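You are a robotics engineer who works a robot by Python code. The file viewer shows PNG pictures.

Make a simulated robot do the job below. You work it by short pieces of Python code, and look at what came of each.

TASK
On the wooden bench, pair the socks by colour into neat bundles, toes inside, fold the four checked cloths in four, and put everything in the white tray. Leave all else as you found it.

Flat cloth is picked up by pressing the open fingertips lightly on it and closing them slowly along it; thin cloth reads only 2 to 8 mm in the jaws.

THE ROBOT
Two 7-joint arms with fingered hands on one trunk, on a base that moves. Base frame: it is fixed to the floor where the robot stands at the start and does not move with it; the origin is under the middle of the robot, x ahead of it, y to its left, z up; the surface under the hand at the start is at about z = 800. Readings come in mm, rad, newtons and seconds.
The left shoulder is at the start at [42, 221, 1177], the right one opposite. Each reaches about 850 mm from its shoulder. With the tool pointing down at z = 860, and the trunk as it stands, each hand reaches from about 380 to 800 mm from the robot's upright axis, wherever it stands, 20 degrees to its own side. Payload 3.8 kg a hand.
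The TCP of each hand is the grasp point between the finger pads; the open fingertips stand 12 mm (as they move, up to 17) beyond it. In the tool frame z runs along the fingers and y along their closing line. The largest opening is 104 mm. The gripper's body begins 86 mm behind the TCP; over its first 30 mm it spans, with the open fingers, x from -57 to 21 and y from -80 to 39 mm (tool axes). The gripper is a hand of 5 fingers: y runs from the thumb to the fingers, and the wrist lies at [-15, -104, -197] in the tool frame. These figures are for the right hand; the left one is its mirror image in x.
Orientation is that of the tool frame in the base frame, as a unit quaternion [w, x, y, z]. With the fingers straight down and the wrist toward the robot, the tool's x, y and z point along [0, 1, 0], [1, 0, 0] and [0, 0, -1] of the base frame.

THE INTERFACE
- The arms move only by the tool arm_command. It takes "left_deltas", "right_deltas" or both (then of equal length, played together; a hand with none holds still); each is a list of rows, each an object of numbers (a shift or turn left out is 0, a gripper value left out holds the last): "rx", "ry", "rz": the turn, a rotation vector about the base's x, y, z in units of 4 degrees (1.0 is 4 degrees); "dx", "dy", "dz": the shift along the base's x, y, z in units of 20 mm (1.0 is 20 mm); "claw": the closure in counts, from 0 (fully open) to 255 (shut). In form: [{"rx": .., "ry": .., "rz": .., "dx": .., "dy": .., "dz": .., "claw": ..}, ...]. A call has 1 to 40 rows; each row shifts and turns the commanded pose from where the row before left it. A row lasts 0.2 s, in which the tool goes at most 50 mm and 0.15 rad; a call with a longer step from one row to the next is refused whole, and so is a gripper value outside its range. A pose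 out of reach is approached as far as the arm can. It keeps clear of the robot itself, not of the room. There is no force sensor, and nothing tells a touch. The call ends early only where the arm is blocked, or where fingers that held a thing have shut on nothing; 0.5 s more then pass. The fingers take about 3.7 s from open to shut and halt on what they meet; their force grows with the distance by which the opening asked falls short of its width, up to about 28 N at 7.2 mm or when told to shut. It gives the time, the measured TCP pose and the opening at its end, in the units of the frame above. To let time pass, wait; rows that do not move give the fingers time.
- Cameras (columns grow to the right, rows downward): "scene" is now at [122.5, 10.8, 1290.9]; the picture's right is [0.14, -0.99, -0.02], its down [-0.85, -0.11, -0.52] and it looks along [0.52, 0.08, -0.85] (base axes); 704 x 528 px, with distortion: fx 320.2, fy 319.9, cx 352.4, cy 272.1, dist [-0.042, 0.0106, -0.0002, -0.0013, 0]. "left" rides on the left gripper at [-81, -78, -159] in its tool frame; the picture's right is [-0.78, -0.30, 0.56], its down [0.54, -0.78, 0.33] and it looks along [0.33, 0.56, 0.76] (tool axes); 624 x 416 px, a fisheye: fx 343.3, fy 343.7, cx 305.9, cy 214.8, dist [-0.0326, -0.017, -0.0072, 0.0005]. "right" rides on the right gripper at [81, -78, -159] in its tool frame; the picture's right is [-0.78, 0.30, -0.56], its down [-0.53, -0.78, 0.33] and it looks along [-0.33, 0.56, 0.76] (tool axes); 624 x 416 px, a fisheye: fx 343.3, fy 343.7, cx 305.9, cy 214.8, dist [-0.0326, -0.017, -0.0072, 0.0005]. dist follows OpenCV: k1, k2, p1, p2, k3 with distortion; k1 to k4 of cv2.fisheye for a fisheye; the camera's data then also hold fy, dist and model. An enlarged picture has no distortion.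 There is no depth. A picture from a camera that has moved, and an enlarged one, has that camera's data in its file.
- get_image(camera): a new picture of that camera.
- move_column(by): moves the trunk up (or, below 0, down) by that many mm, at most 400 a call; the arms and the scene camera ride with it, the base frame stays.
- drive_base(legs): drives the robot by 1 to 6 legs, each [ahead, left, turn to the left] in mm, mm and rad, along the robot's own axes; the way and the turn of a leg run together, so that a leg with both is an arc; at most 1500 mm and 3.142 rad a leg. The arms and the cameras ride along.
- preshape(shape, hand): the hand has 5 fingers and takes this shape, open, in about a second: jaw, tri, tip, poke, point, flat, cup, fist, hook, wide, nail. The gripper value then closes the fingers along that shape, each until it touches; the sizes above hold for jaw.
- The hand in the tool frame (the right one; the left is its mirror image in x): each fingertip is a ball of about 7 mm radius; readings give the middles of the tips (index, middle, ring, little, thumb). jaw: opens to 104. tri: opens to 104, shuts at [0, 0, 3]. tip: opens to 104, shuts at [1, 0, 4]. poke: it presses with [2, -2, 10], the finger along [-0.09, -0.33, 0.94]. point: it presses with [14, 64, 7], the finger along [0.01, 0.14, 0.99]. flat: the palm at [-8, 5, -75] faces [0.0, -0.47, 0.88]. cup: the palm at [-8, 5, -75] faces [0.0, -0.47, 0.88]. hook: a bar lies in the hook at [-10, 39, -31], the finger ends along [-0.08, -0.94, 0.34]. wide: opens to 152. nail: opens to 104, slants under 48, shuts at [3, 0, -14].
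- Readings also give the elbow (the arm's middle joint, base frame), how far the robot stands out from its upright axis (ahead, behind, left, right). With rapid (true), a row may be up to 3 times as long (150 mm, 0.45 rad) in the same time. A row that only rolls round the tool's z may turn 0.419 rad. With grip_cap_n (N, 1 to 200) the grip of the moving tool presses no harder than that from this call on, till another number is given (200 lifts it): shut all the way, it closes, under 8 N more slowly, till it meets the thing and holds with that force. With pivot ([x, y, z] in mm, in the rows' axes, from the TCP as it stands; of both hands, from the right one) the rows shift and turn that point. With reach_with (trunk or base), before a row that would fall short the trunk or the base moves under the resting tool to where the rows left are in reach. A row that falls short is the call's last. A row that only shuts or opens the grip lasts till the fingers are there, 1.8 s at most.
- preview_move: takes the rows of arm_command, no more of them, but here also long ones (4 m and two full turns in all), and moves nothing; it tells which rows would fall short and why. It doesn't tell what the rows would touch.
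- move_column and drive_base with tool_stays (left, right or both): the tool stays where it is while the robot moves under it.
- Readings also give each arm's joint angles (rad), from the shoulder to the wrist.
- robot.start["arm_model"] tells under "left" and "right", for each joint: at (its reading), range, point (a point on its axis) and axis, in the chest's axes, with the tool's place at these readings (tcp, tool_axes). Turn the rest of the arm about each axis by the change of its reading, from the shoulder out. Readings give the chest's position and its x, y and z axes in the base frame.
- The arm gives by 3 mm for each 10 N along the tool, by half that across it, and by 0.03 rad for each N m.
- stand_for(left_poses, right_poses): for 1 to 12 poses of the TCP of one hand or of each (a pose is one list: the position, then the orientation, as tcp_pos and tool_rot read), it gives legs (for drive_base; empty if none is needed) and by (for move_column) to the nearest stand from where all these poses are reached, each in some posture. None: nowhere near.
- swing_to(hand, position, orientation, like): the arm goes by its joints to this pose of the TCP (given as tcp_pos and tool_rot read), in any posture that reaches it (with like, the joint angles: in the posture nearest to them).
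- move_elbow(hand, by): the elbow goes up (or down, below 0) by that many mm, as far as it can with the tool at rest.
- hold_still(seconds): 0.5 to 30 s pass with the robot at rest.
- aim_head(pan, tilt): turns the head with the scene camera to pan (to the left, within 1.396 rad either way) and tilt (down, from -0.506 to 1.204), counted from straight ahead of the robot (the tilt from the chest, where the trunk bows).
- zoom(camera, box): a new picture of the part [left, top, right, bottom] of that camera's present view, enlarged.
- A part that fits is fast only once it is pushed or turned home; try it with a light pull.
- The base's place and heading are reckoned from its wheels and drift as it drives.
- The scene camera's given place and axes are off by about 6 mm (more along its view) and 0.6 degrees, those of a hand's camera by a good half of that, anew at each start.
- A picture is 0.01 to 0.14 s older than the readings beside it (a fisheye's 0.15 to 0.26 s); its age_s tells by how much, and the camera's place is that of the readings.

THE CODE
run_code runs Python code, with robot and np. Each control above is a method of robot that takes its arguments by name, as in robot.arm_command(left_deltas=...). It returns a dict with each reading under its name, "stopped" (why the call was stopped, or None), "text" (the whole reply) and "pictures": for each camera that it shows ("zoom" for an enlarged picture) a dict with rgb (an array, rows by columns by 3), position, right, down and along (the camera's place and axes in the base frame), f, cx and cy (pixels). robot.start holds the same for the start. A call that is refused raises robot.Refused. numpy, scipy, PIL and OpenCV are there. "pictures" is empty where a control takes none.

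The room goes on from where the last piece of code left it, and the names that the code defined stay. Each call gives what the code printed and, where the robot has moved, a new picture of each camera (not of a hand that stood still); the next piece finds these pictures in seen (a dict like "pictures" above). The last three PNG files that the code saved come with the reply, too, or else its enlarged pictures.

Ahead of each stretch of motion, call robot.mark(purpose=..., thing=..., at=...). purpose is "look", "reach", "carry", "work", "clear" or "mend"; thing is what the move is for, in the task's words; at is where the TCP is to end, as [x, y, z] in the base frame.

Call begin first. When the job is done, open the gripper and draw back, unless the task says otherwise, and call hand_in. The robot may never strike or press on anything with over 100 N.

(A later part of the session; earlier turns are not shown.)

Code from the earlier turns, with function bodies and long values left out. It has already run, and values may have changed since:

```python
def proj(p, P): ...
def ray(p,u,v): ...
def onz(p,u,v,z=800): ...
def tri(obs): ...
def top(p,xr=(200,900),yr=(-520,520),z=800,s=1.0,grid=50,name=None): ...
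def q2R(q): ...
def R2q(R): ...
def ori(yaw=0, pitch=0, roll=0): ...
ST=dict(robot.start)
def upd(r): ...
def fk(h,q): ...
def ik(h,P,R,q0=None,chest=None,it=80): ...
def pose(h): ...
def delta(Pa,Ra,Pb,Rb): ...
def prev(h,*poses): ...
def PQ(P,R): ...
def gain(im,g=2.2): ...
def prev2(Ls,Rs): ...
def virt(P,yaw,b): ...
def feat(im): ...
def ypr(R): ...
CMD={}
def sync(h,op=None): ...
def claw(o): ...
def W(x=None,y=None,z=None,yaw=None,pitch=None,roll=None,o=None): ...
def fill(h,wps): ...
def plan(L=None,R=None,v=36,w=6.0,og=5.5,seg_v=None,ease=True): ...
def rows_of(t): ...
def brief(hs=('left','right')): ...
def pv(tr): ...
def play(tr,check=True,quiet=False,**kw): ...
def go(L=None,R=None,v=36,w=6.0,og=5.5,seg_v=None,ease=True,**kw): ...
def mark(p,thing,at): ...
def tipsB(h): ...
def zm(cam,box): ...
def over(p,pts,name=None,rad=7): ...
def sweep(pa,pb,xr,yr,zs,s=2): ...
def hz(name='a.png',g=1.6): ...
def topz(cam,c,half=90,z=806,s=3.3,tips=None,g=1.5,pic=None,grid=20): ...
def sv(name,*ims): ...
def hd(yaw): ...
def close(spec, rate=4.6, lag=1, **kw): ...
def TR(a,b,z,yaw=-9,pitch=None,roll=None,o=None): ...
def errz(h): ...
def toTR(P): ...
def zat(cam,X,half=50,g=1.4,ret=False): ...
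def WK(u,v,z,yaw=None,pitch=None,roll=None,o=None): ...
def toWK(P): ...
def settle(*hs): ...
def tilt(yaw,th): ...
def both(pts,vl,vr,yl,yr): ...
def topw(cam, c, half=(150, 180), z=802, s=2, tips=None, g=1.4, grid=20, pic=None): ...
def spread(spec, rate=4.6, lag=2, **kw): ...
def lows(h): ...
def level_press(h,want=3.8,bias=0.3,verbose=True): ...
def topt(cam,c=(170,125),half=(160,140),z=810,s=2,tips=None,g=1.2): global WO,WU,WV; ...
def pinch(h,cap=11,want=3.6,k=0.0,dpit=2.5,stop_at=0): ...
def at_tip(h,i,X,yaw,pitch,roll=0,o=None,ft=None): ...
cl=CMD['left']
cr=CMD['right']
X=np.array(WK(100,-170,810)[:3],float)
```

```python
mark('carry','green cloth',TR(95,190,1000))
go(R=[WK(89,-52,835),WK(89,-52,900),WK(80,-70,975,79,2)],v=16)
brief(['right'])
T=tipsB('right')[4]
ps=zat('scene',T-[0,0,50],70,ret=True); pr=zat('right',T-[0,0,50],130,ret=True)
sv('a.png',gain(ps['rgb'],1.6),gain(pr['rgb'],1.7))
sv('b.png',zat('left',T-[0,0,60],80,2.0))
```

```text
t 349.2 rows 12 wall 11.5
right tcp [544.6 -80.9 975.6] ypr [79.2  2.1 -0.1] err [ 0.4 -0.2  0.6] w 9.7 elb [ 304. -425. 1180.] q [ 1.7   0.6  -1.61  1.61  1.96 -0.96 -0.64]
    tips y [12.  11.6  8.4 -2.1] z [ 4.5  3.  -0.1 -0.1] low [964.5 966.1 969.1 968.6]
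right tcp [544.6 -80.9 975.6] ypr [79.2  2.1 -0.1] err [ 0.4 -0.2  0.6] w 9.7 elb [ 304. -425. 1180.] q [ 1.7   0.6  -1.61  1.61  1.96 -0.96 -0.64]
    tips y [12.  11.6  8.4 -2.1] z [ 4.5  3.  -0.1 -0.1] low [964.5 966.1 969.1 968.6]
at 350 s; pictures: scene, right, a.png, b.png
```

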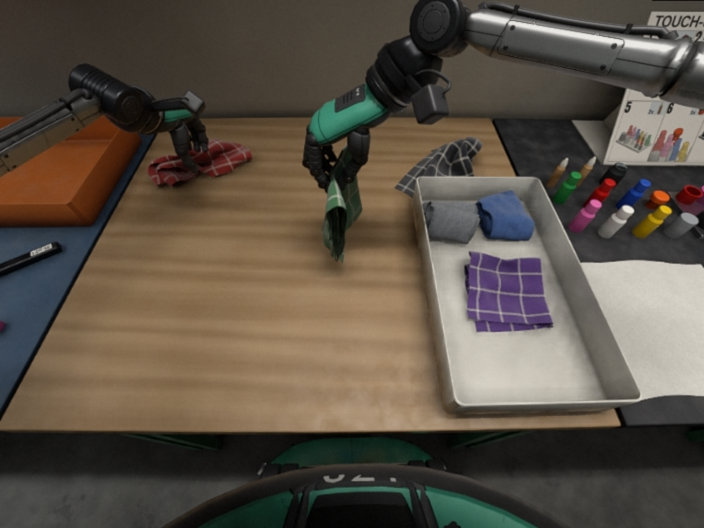

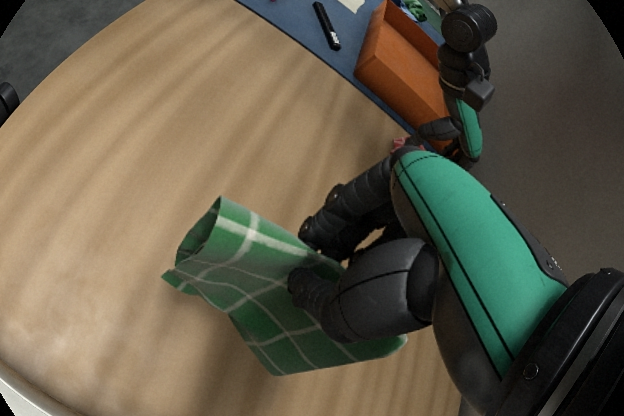

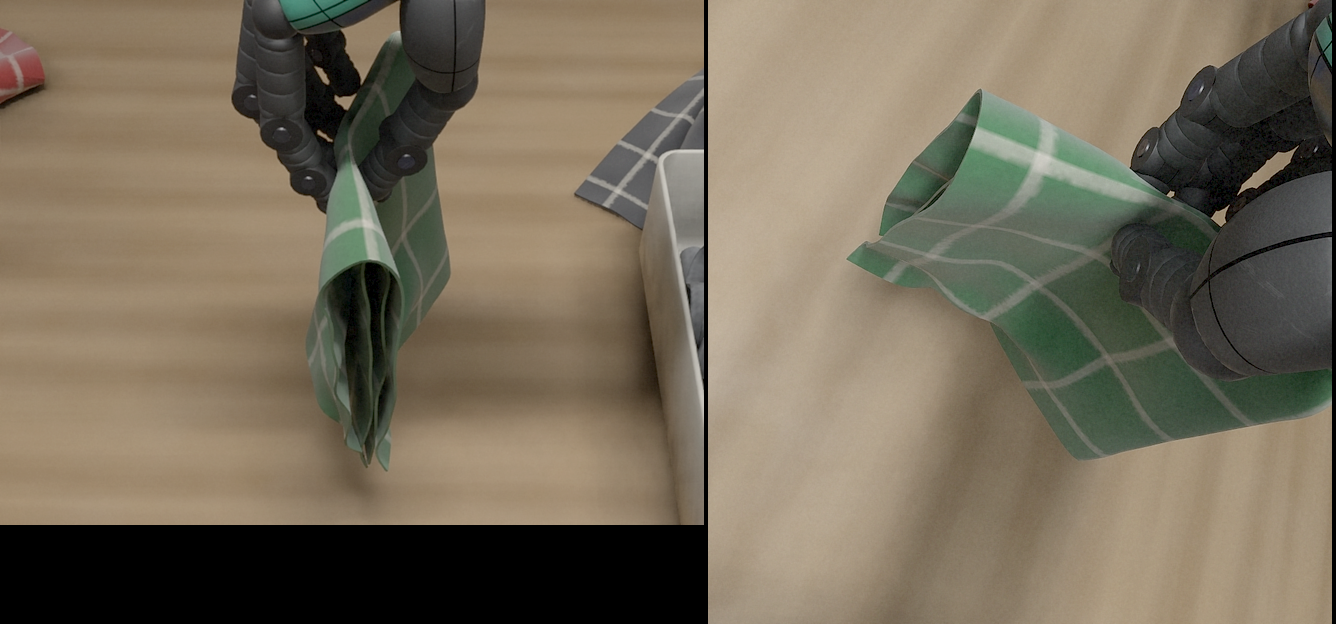

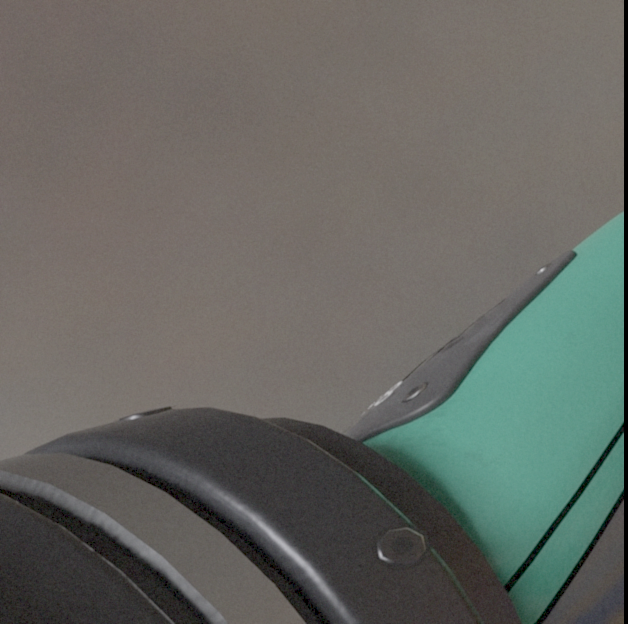

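```python
P,_=pose('right')
for n,a_,b_ in [('near bot',(386,470),(847-708,258)),('far bot',(450,273),(1082-708,459)),('near top',(365,261),(981-708,90))]:
    X,e=tri([(ps,*a_),(pr,*b_)]); print(n,X.round(0),toWK(X).round(0),(toWK(X)-toWK(P)).round(0),round(X[2]-P[2]),e)
sv('a.png',topt('scene'))
for a in (60,75,90):
  for b in (60,120,200):
    for z in (825,940,1010):
        w=TR(a,b,z,81,2,0,0); 
        print(a,b,z,prev('right',(np.array(w[:3]),ori(81,2)))[:60] if False else '',end='')
```

```text
near bot [482. -82. 866.] [ 18. -81.] [-62. -11.] -110 [2.8 2.8]
far bot [ 602. -135.  857.] [ 145. -115.] [ 65. -45.] -118 [2.6 2.6]
near top [ 476.  -76. 1004.] [ 11. -75.] [-69.  -5.] 28 [5.5 5.5]
60 60 825 60 60 940 60 60 1010 60 120 825 60 120 940 60 120 1010 60 200 825 60 200 940 60 200 1010 75 60 825 75 60 940 75 60 1010 75 120 825 75 120 940 75 120 1010 75 200 825 75 200 940 75 200 1010 90 60 825 90 60 940 90 60 1010 90 120 825 90 120 940 90 120 1010 90 200 825 90 200 940 90 200 1010 def prev(h,*poses):
    Pa,Ra=pose(h); rows=[]
    for Pb,Rb in poses:
        rows.append(delta(Pa,Ra,Pb,Rb)); Pa,Ra=np.array(Pb,float),Rb
    return robot.preview_move(**{h+'_deltas':rows})['text']

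at 350 s; pictures: a.png
```

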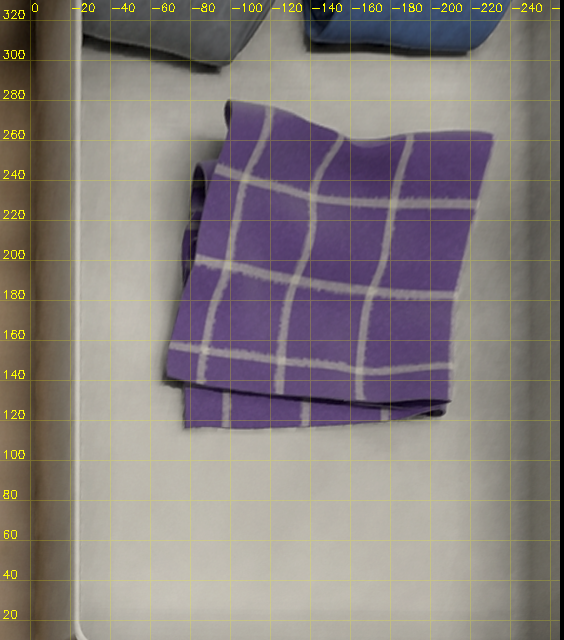

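```python
R=[WK(60,-130,1012,82),TR(105,60,1015,86),TR(85,170,1000,89),TR(83,190,945,89)]
tr=plan(None,R,26); print(pv(tr))
R2=R+[TR(83,180,915,89),TR(83,150,875,89,-5),TR(83,110,828,89,-15)]
print(pv(plan(None,R2,40)))
```

```text
every row is in reach
every row is in reach
at 350 s; pictures: scene
```

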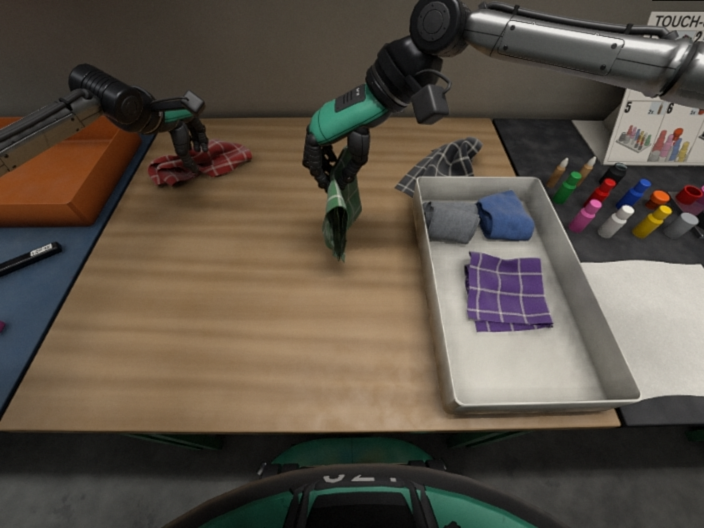

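```python
R=[WK(60,-130,1012,82),TR(110,60,1015,86),TR(88,165,1000,89),TR(86,185,945,89)]
go(R=R,v=26)
T=tipsB('right')[4]
ps=zat('scene',T-[0,0,60],80,ret=True); pr=zat('right',T-[0,0,60],140,ret=True)
sv('a.png',gain(ps['rgb'],1.5),gain(pr['rgb'],1.5))
```

```text
t 354.8 rows 19 wall 17.2
right tcp [ 297.4 -383.   945.2] ypr [88.9  1.9 -0.1] err [-0.5 -0.5  0.2] w 9.7 elb [ -15. -532. 1178.] q [ 1.6   1.82 -1.61  2.17  2.2  -1.34 -1.47]
    tips y [12.  11.6  8.4 -2.1] z [ 4.5  3.  -0.1 -0.1] low [934.1 935.6 938.6 938.2]
at 355 s; pictures: scene, right, a.png
```

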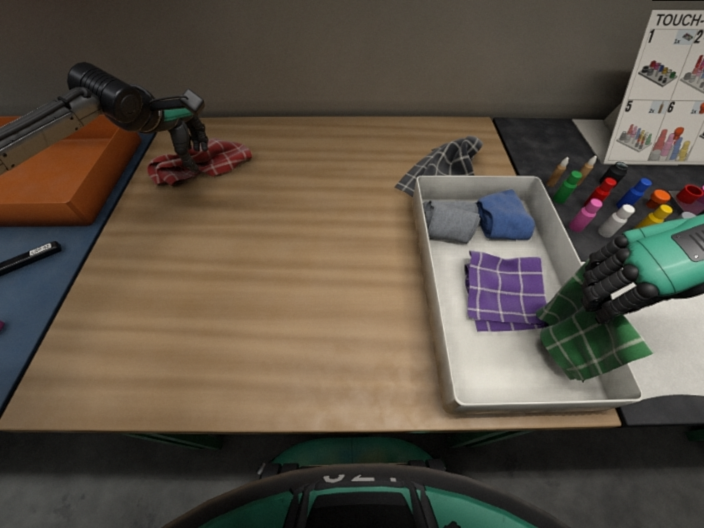

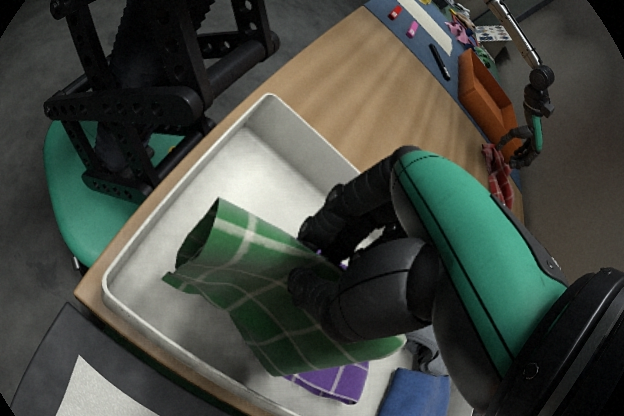

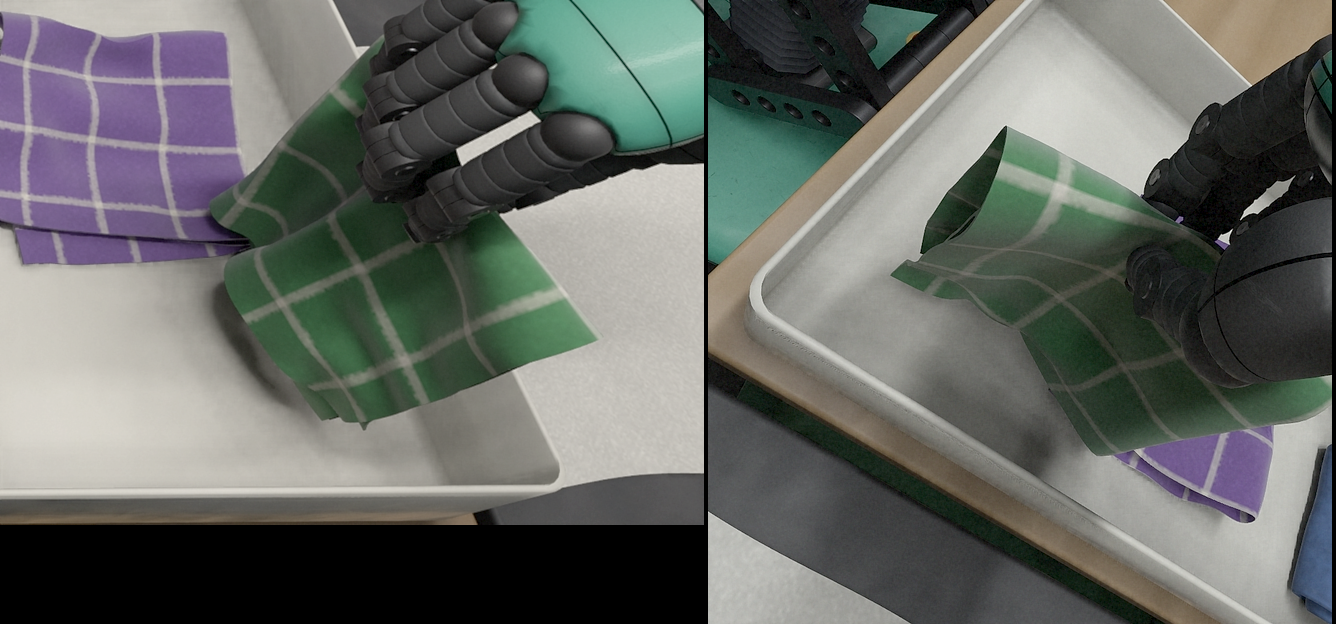

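```python
P,_=pose('right')
for n,a_,b_ in [('near bot',(364,429),(892-708,274)),('far bot',(210,208),(1100-708,456)),('near top',(597,340),(1006-708,127)),('purple far right',(226,33),(1257-708,519))]:
    X,e=tri([(ps,*a_),(pr,*b_)]); print(n,X.round(0),np.round(toTR(X)),e)
print(toTR(P))
```

```text
near bot [ 237. -391.  834.] [ 28. 203.] [1.4 1.4]
far bot [ 378. -416.  784.] [170. 205.] [9.6 9.6]
near top [ 233. -382.  969.] [ 22. 195.] [0.3 0.3]
purple far right [ 444. -426.  851.] [237. 204.] [2.7 2.7]
[ 86. 186.]
at 355 s; pictures: none, as the robot has not moved
```

```python
mark('carry','green cloth',TR(86,100,826))
go(R=[TR(86,180,920,89,1),TR(86,160,892,88,-3),TR(86,128,855,87,-10),TR(86,102,827,86,-18)],v=15,w=3)
T=tipsB('right')[4]
ps=zat('scene',T,70,ret=True); pr=zat('right',T+[0,-30,0],150,ret=True)
sv('a.png',gain(ps['rgb'],1.5),gain(pr['rgb'],1.5)); sv('b.png',topt('scene'))
```

```text
t 357.7 rows 11 wall 13.5
right tcp [ 311.5 -300.5  827. ] ypr [ 86. -18.  -0.] err [0.1 0.1 0. ] w 9.7 elb [  88. -543. 1156.] q [ 1.46  1.45 -1.81  2.33  1.47 -1.02 -0.8 ]
    tips y [12.  11.6  8.4 -2.1] z [ 4.5  3.  -0.1 -0.1] low [812.  813.6 817.5 820.7]
at 358 s; pictures: scene, right, a.png, b.png
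```

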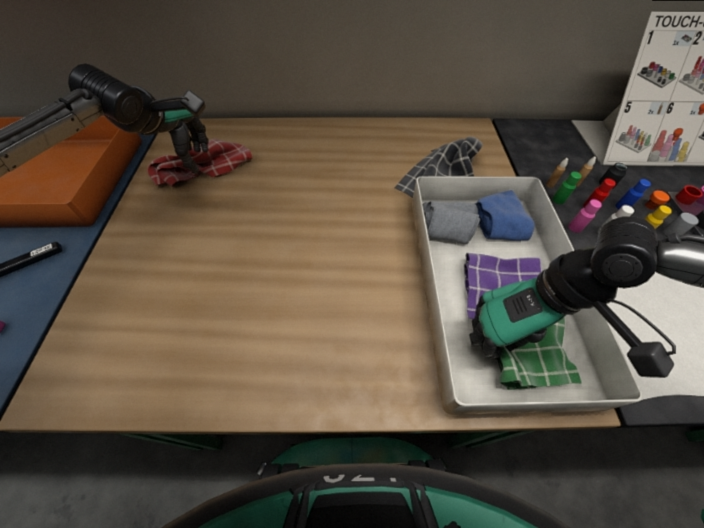

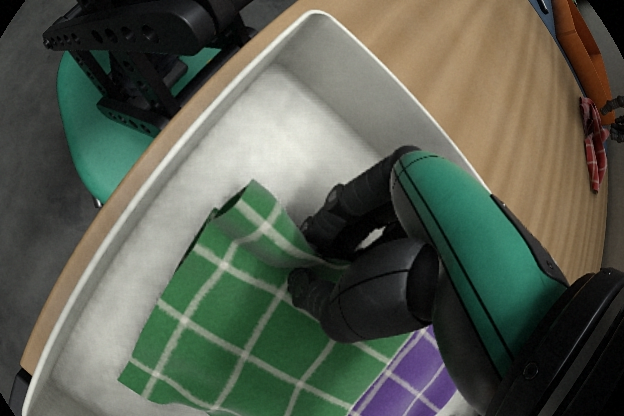

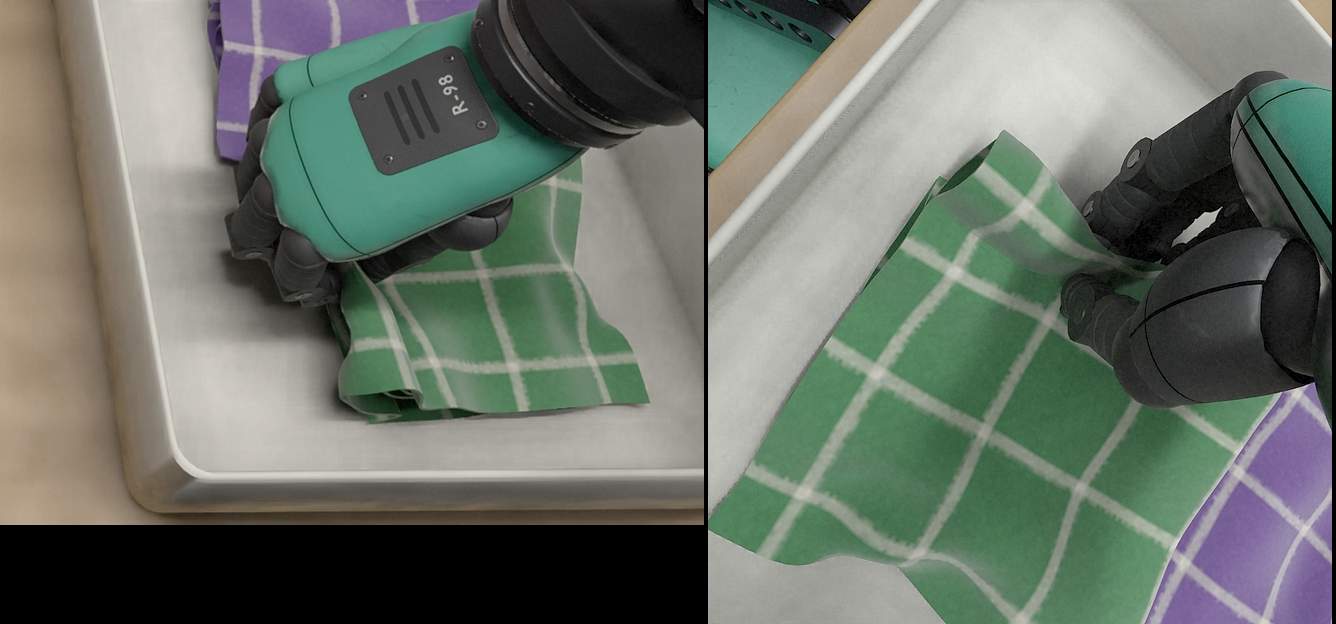

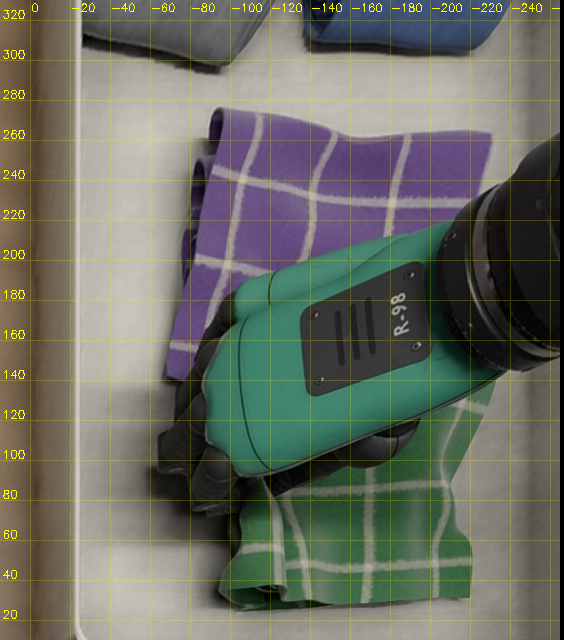

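```python
mark('clear','green cloth',TR(86,80,900))
CMD['right'][6]=8
go(R=[TR(86,94,830,86,-11,0,24),TR(86,77,830,86,-4,0,32)],v=7,og=4.6,ease=False)
T=tipsB('right')[4]
sv('a.png',zat('scene',T,60,1.5),zat('right',T+[0,-20,0],130,1.5))
print([toTR(t).round(0) for t in tipsB('right')])
```

```text
t 359.4 rows 6 wall 5.9
right tcp [ 315.8 -276.   829.8] ypr [86.1 -4.1 -0.3] err [ 0.4 -0.1 -0.2] w 30.2 elb [  74. -543. 1157.] q [ 1.42  1.5  -1.8   2.28  1.75 -0.86 -1.08]
    tips y [ 23.4  22.3  23.1 -23.4] z [ 4.6  3.9 -0.1  3.4] low [816.5 817.4 821.4 821.1]
[array([79., 55.]), array([95., 54.]), array([112.,  51.]), array([127.,  47.]), array([ 88., 101.])]
at 359 s; pictures: scene, right, a.png
```

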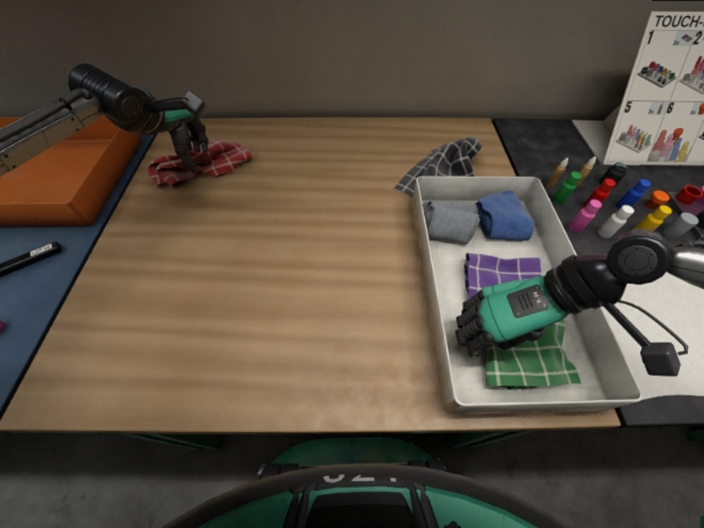

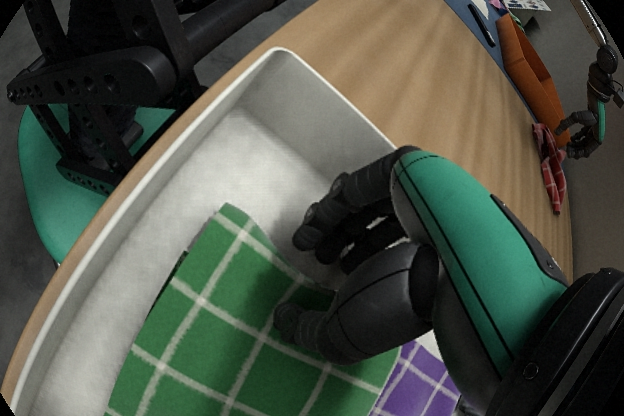

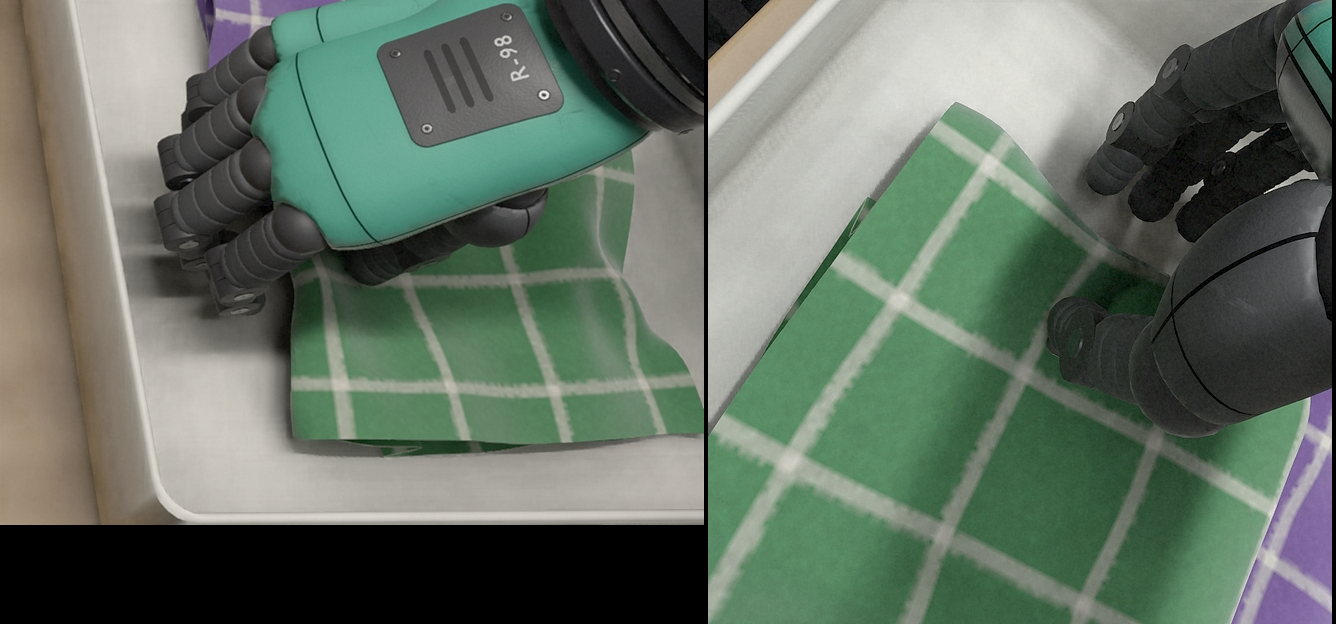

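```python
go(R=[TR(86,80,870,86,-2),TR(150,70,935,75,0,0,40),TR(230,10,960,60,0,0,44)],v=28)
X=np.array(TR(130,150,815)[:3],float)
ps=zat('scene',X,85,ret=True); pr=zat('right',X,120,ret=True)
sv('a.png',gain(ps['rgb'],1.4),gain(pr['rgb'],1.5)); sv('b.png',topt('scene'))
```

```text
t 361.8 rows 10 wall 3.6
right tcp [ 469.1 -233.3  960.3] ypr [59.9 -0.2  0.2] err [ 0.7 -0.2  0.3] w 42.7 elb [ 166. -527. 1174.] q [ 1.67  1.19 -1.62  2.06  1.78 -0.92 -0.4 ]
    tips y [ 29.3  28.8  29.1 -29.9] z [ 3.7  4.2 -0.5  3.2] low [949.5 949.  953.6 950.2]
at 362 s; pictures: scene, right, a.png, b.png
```

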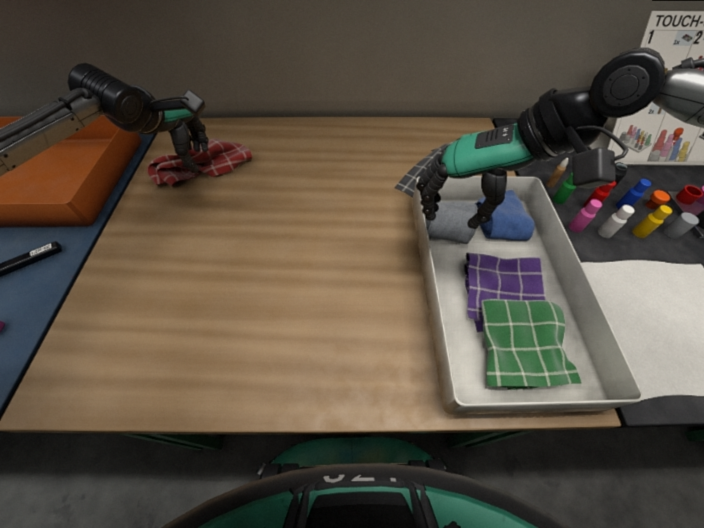

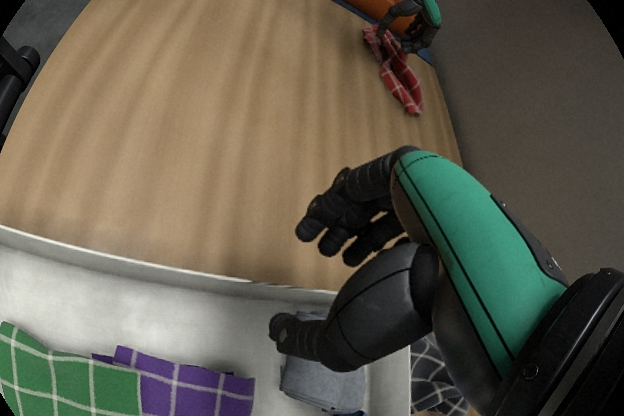

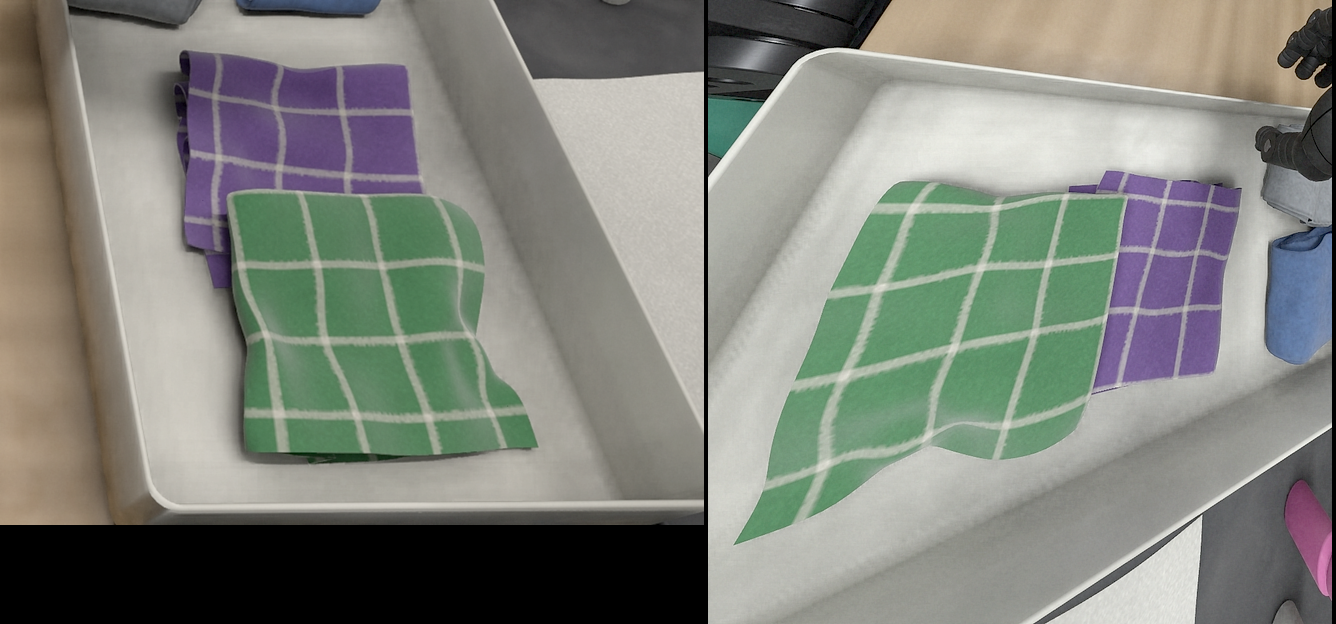

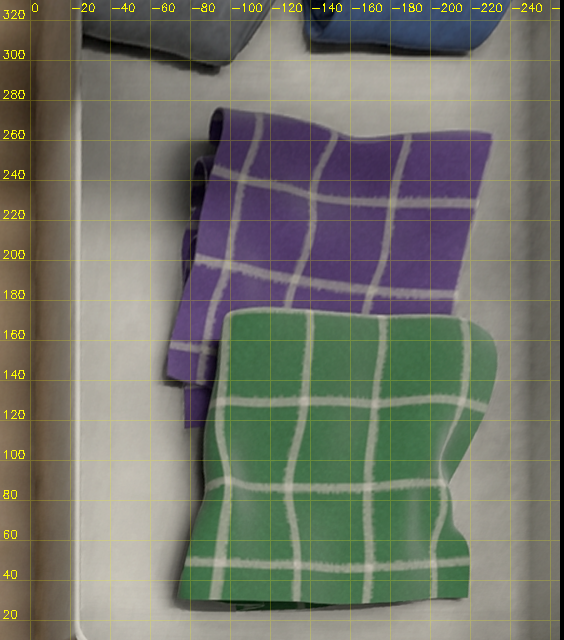

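```python
for n,a_,b_ in [('g nr corner',(538,447),(735-708,544)),('g x near-left',(277,414),(914-708,207)),('g x far-left1',(319,266),(1048-708,264)),('g x',(381,265),(1035-708,334)),('g x far right',(464,265),(1007-708,429)),('g x mid',(398,342),(937-708,411)),('g x near right',(497,412),(824-708,465)),('g far left',(228,194),(1127-708,197)),('p far right',(407,66),(1216-708,372)),('p far left',(186,52),(1240-708,189)),('p mid',(281,107),(1196-708,259))]:
    X,e=tri([(ps,*a_),(pr,*b_)]); print(n,np.round(toTR(X)),round(X[2]),e.round(1))
sv('a.png',zat('scene',np.array(TR(25,140,812)[:3],float),42,1.9))
sv('b.png',zat('scene',np.array(TR(130,205,820)[:3],float),36,1.7),zat('right',np.array(TR(110,200,820)[:3],float),60,1.8))
```

```text
g nr corner [ 31. 215.] 813 [1.6 1.6]
g x near-left [43. 80.] 836 [2. 2.]
g x far-left1 [117. 120.] 839 [2.8 2.8]
g x [121. 159.] 828 [1.7 1.7]
g x far right [121. 202.] 829 [2.3 2.3]
g x mid [ 87. 183.] 802 [9.7 9.7]
g x near right [ 48. 198.] 816 [3.1 3.1]
g far left [157.  80.] 845 [2.4 2.4]
p far right [251. 215.] 828 [3.5 3.5]
p far left [254.  79.] 843 [3.6 3.6]
p mid [225. 135.] 824 [2.5 2.5]
at 362 s; pictures: a.png, b.png
```

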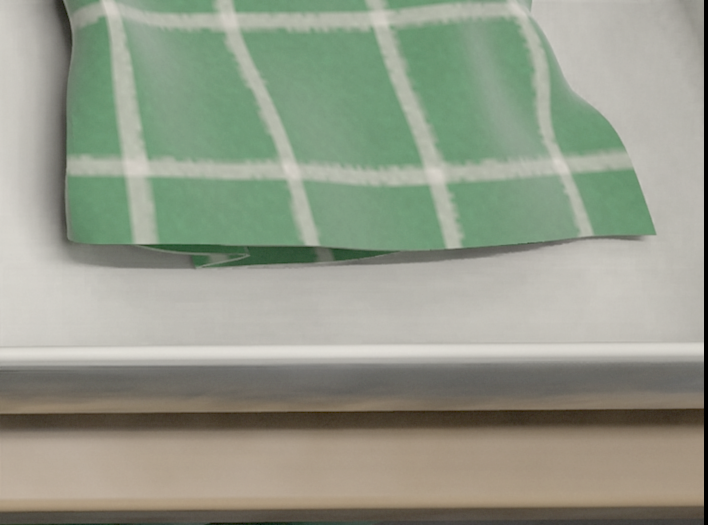

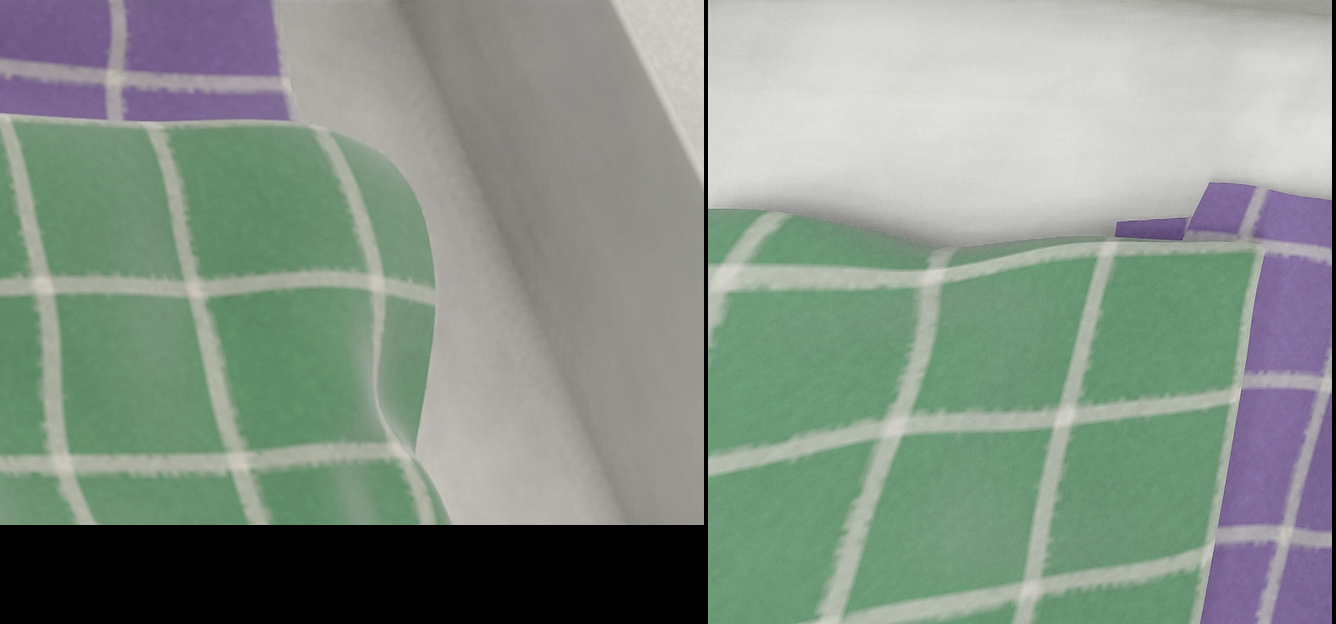

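```python
mark('work','green cloth',TR(62,90,825))
ft=np.array(ST['right_fingertips'])[0]
def FT(a,b,zl,yaw=83,pit=-9): return at_tip('right',0,TR(a,b,zl+7),yaw,pit,ft=ft)
go(R=[TR(130,90,925,75,-5),FT(56,97,860),FT(56,96,830),FT(56,94,813.5)],v=28,seg_v=[30,26,14,8])
print(errz('right'),lows('right'))
go(R=[FT(56,62,813,83,-7)],v=7)
print(errz('right'),lows('right'))
go(R=[FT(58,64,860,83,-5),TR(150,70,935,75,0),TR(230,10,960,60,0)],v=28,seg_v=[16,28,30])
X=np.array(TR(130,150,815)[:3],float)
ps=zat('scene',X,85,ret=True); pr=zat('right',X,120,ret=True)
sv('a.png',gain(ps['rgb'],1.4),gain(pr['rgb'],1.5)); sv('b.png',topt('scene'),zat('scene',np.array(TR(25,130,812)[:3],float),46,1.9))
```

```text
t 364.8 rows 14 wall 4.9
right tcp [ 286.9 -317.6  828.8] ypr [82.7 -9.1 -0.3] err [ 0.9 -0.8  0.1] w 42.7 elb [  29. -541. 1170.] q [ 1.36  1.66 -1.76  2.35  1.67 -0.9  -1.06]
    tips y [ 29.3  28.8  29.1 -29.9] z [ 3.7  4.2 -0.5  3.2] low [813.5 813.2 817.9 823.3]
0.06202331411918749 [813.49484603 813.18551626 817.88113371 828.63670953 823.34515551]
t 366.4 rows 6 wall 7.6
right tcp [ 291.6 -286.9  827.1] ypr [82.8 -7.2  0. ] err [ 0.4 -1.4 -0.1] w 42.7 elb [  49. -543. 1163.] q [ 1.34  1.58 -1.76  2.36  1.64 -0.86 -0.98]
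    tips y [ 29.3  28.8  29.1 -29.9] z [ 3.7  4.2 -0.5  3.2] low [812.7 812.3 816.9 820.7]
-0.14319252284371942 [812.73777413 812.30423013 816.92845885 827.72373571 820.69302679]
t 369.4 rows 12 wall 4.4
right tcp [ 469.2 -233.3  960.7] ypr [60.1 -0.1  0.1] err [ 0.8 -0.2  0.7] w 42.7 elb [ 166. -527. 1177.] q [ 1.7   1.19 -1.65  2.06  1.79 -0.91 -0.41]
    tips y [ 29.3  28.8  29.1 -29.9] z [ 3.7  4.2 -0.5  3.2] low [949.9 949.4 954.1 950.6]
at 369 s; pictures: scene, a.png, b.png
```

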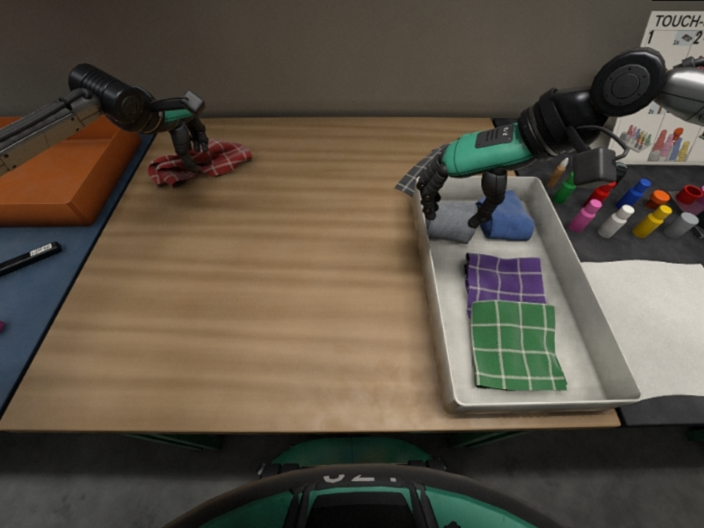

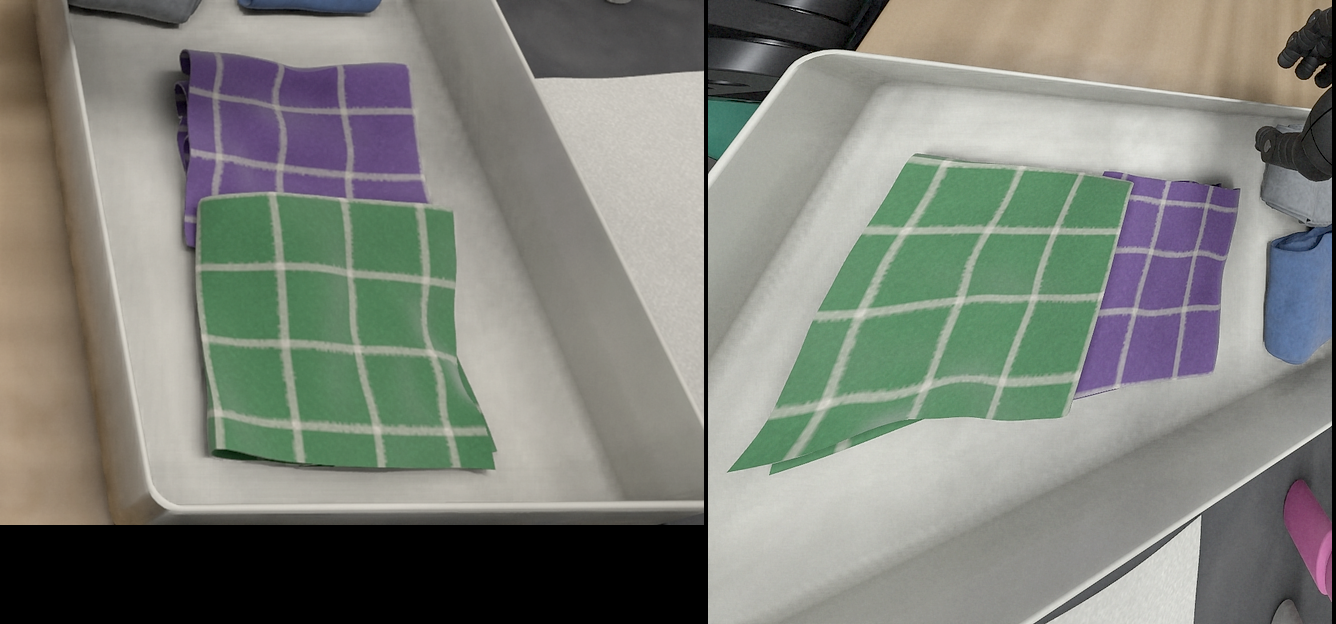

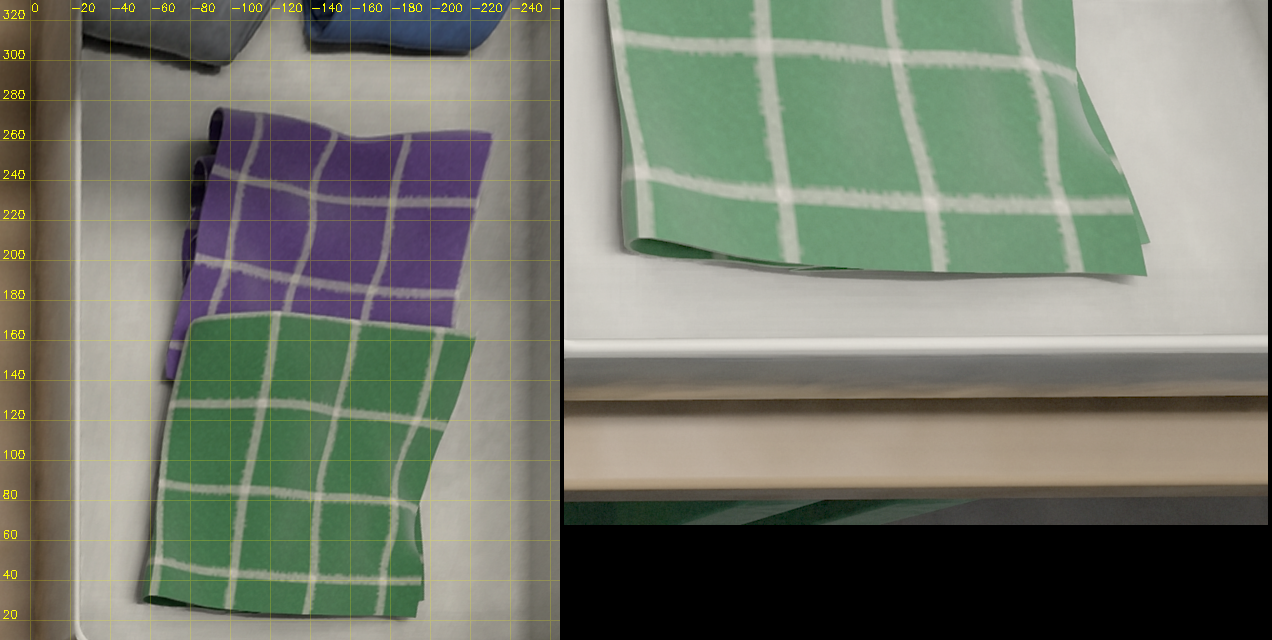

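```python
X=np.array([820,165,808.])
pl=zat('left',X,70,ret=True); ps=zat('scene',X,36,ret=True)
sv('a.png',gain(pl['rgb'],1.9),gain(ps['rgb'],1.8))
sv('b.png',topz('left',(830,150),90,803,4.0,tipsB('left')))
```

```text
at 369 s; pictures: a.png, b.png
```

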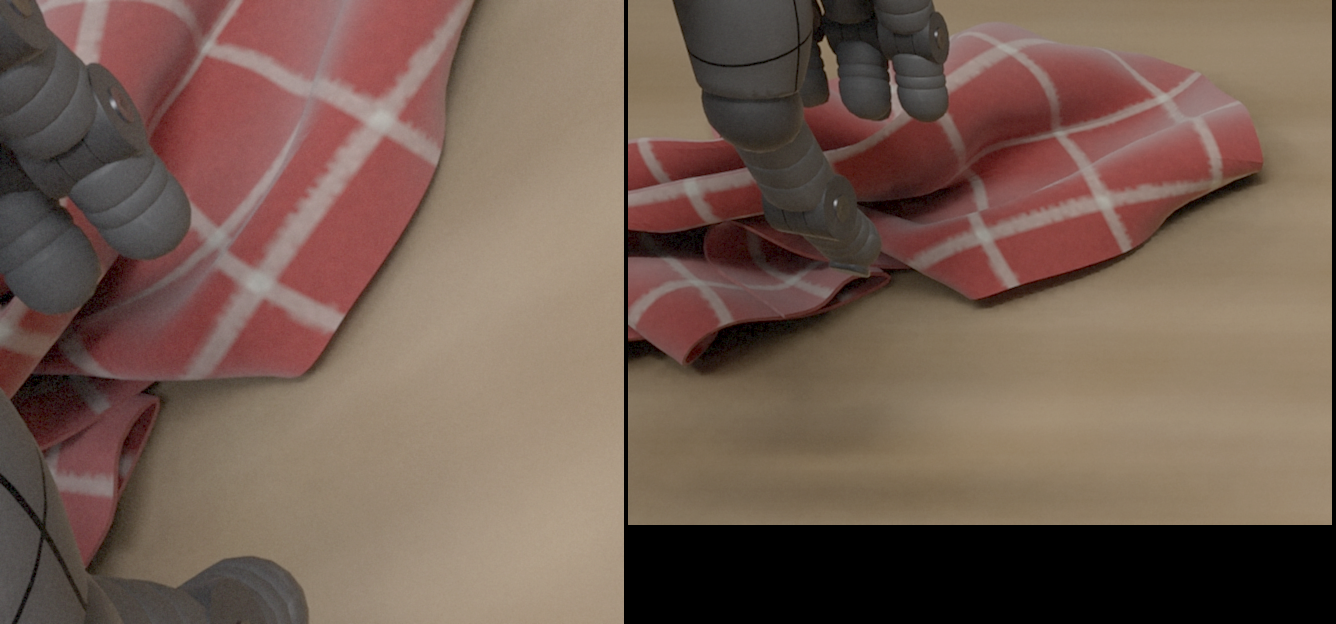

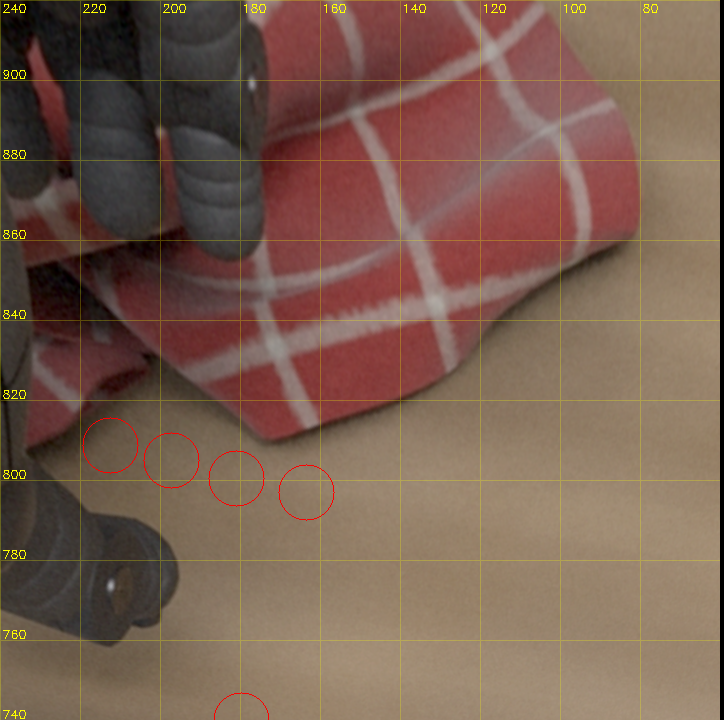

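```python
X=np.array([880,230,830.])
pr=zat('right',X,45,ret=True); ps=zat('scene',np.array([850,250,820.]),36,ret=True); pl=zat('left',np.array([840,240,815.]),80,ret=True)
sv('a.png',gain(pr['rgb'],2.0),gain(ps['rgb'],1.9)); sv('b.png',gain(pl['rgb'],2.2))
```

```text
at 369 s; pictures: a.png, b.png
```

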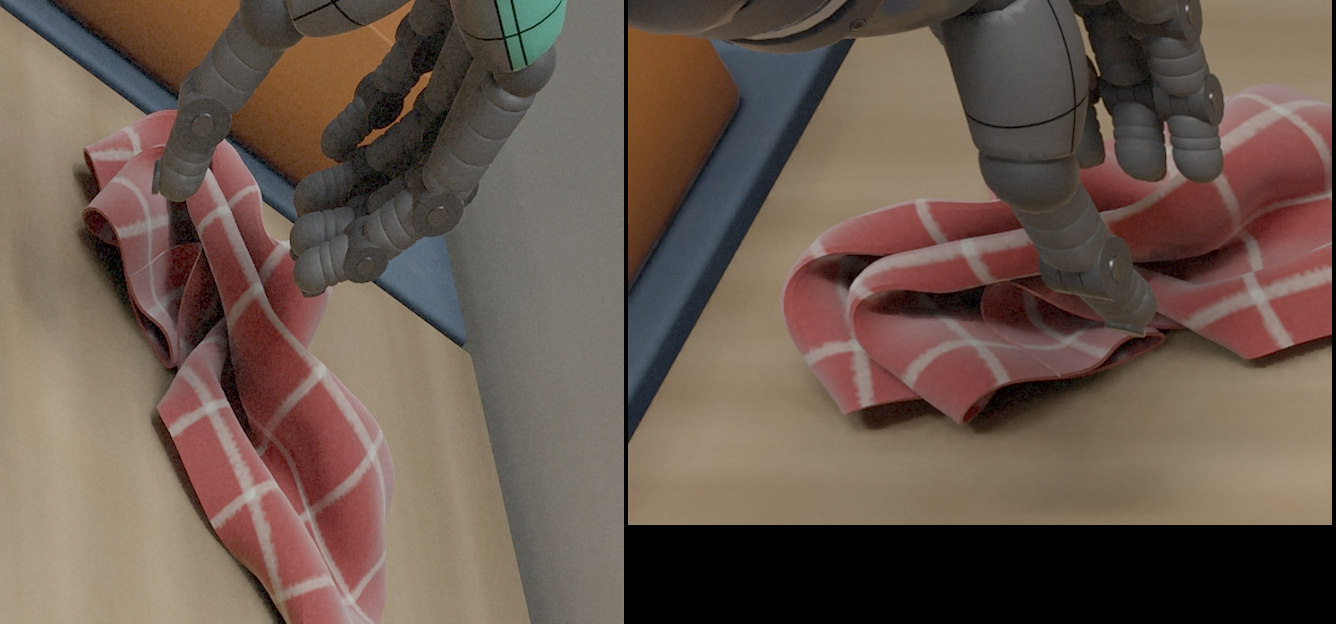

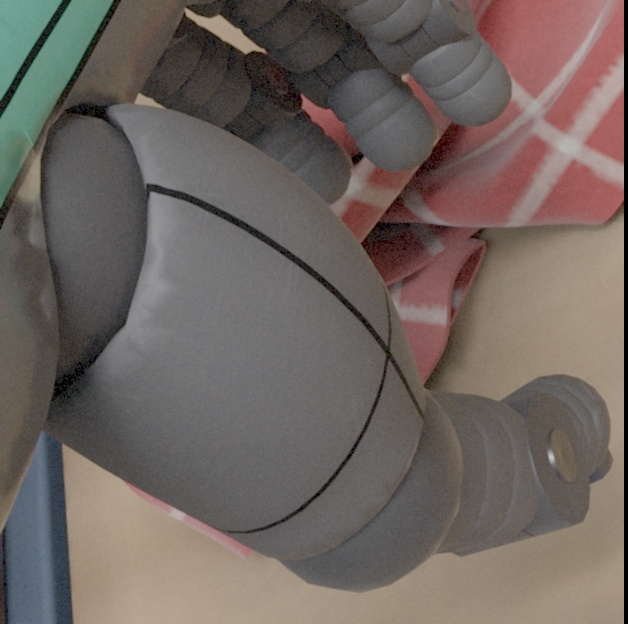

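```python
for n,a_,b_ in [('corner',(1052-628,377),(131,278)),('loop R',(1165-628,338),(176,368)),('loop M',(966-628,420),(84,213)),('loop L',(846-628,413),(84,149)),('flap back',(985-628,292),(190,243)),('ridge x',(972-628,245),(222,213)),('fold tip',(1250-628,358),(158,411))]:
    X,e=tri([(ps,*a_),(pr,*b_)]); print(n,X.round(0),e.round(1))
X=np.array([815,222,815.])
sv('a.png',zat('right',X,18,2.2),zat('scene',X,16,2.2))
```

```text
corner [776. 214. 836.] [3.5 3.5]
loop R [795. 184. 831.] [4.1 4.1]
loop M [759. 237. 836.] [2.5 2.5]
loop L [767. 271. 837.] [2.6 2.6]
flap back [800. 231. 849.] [2.5 2.5]
ridge x [797. 226. 867.] [2. 2.]
fold tip [779. 158. 832.] [2.9 2.9]
at 369 s; pictures: a.png
```

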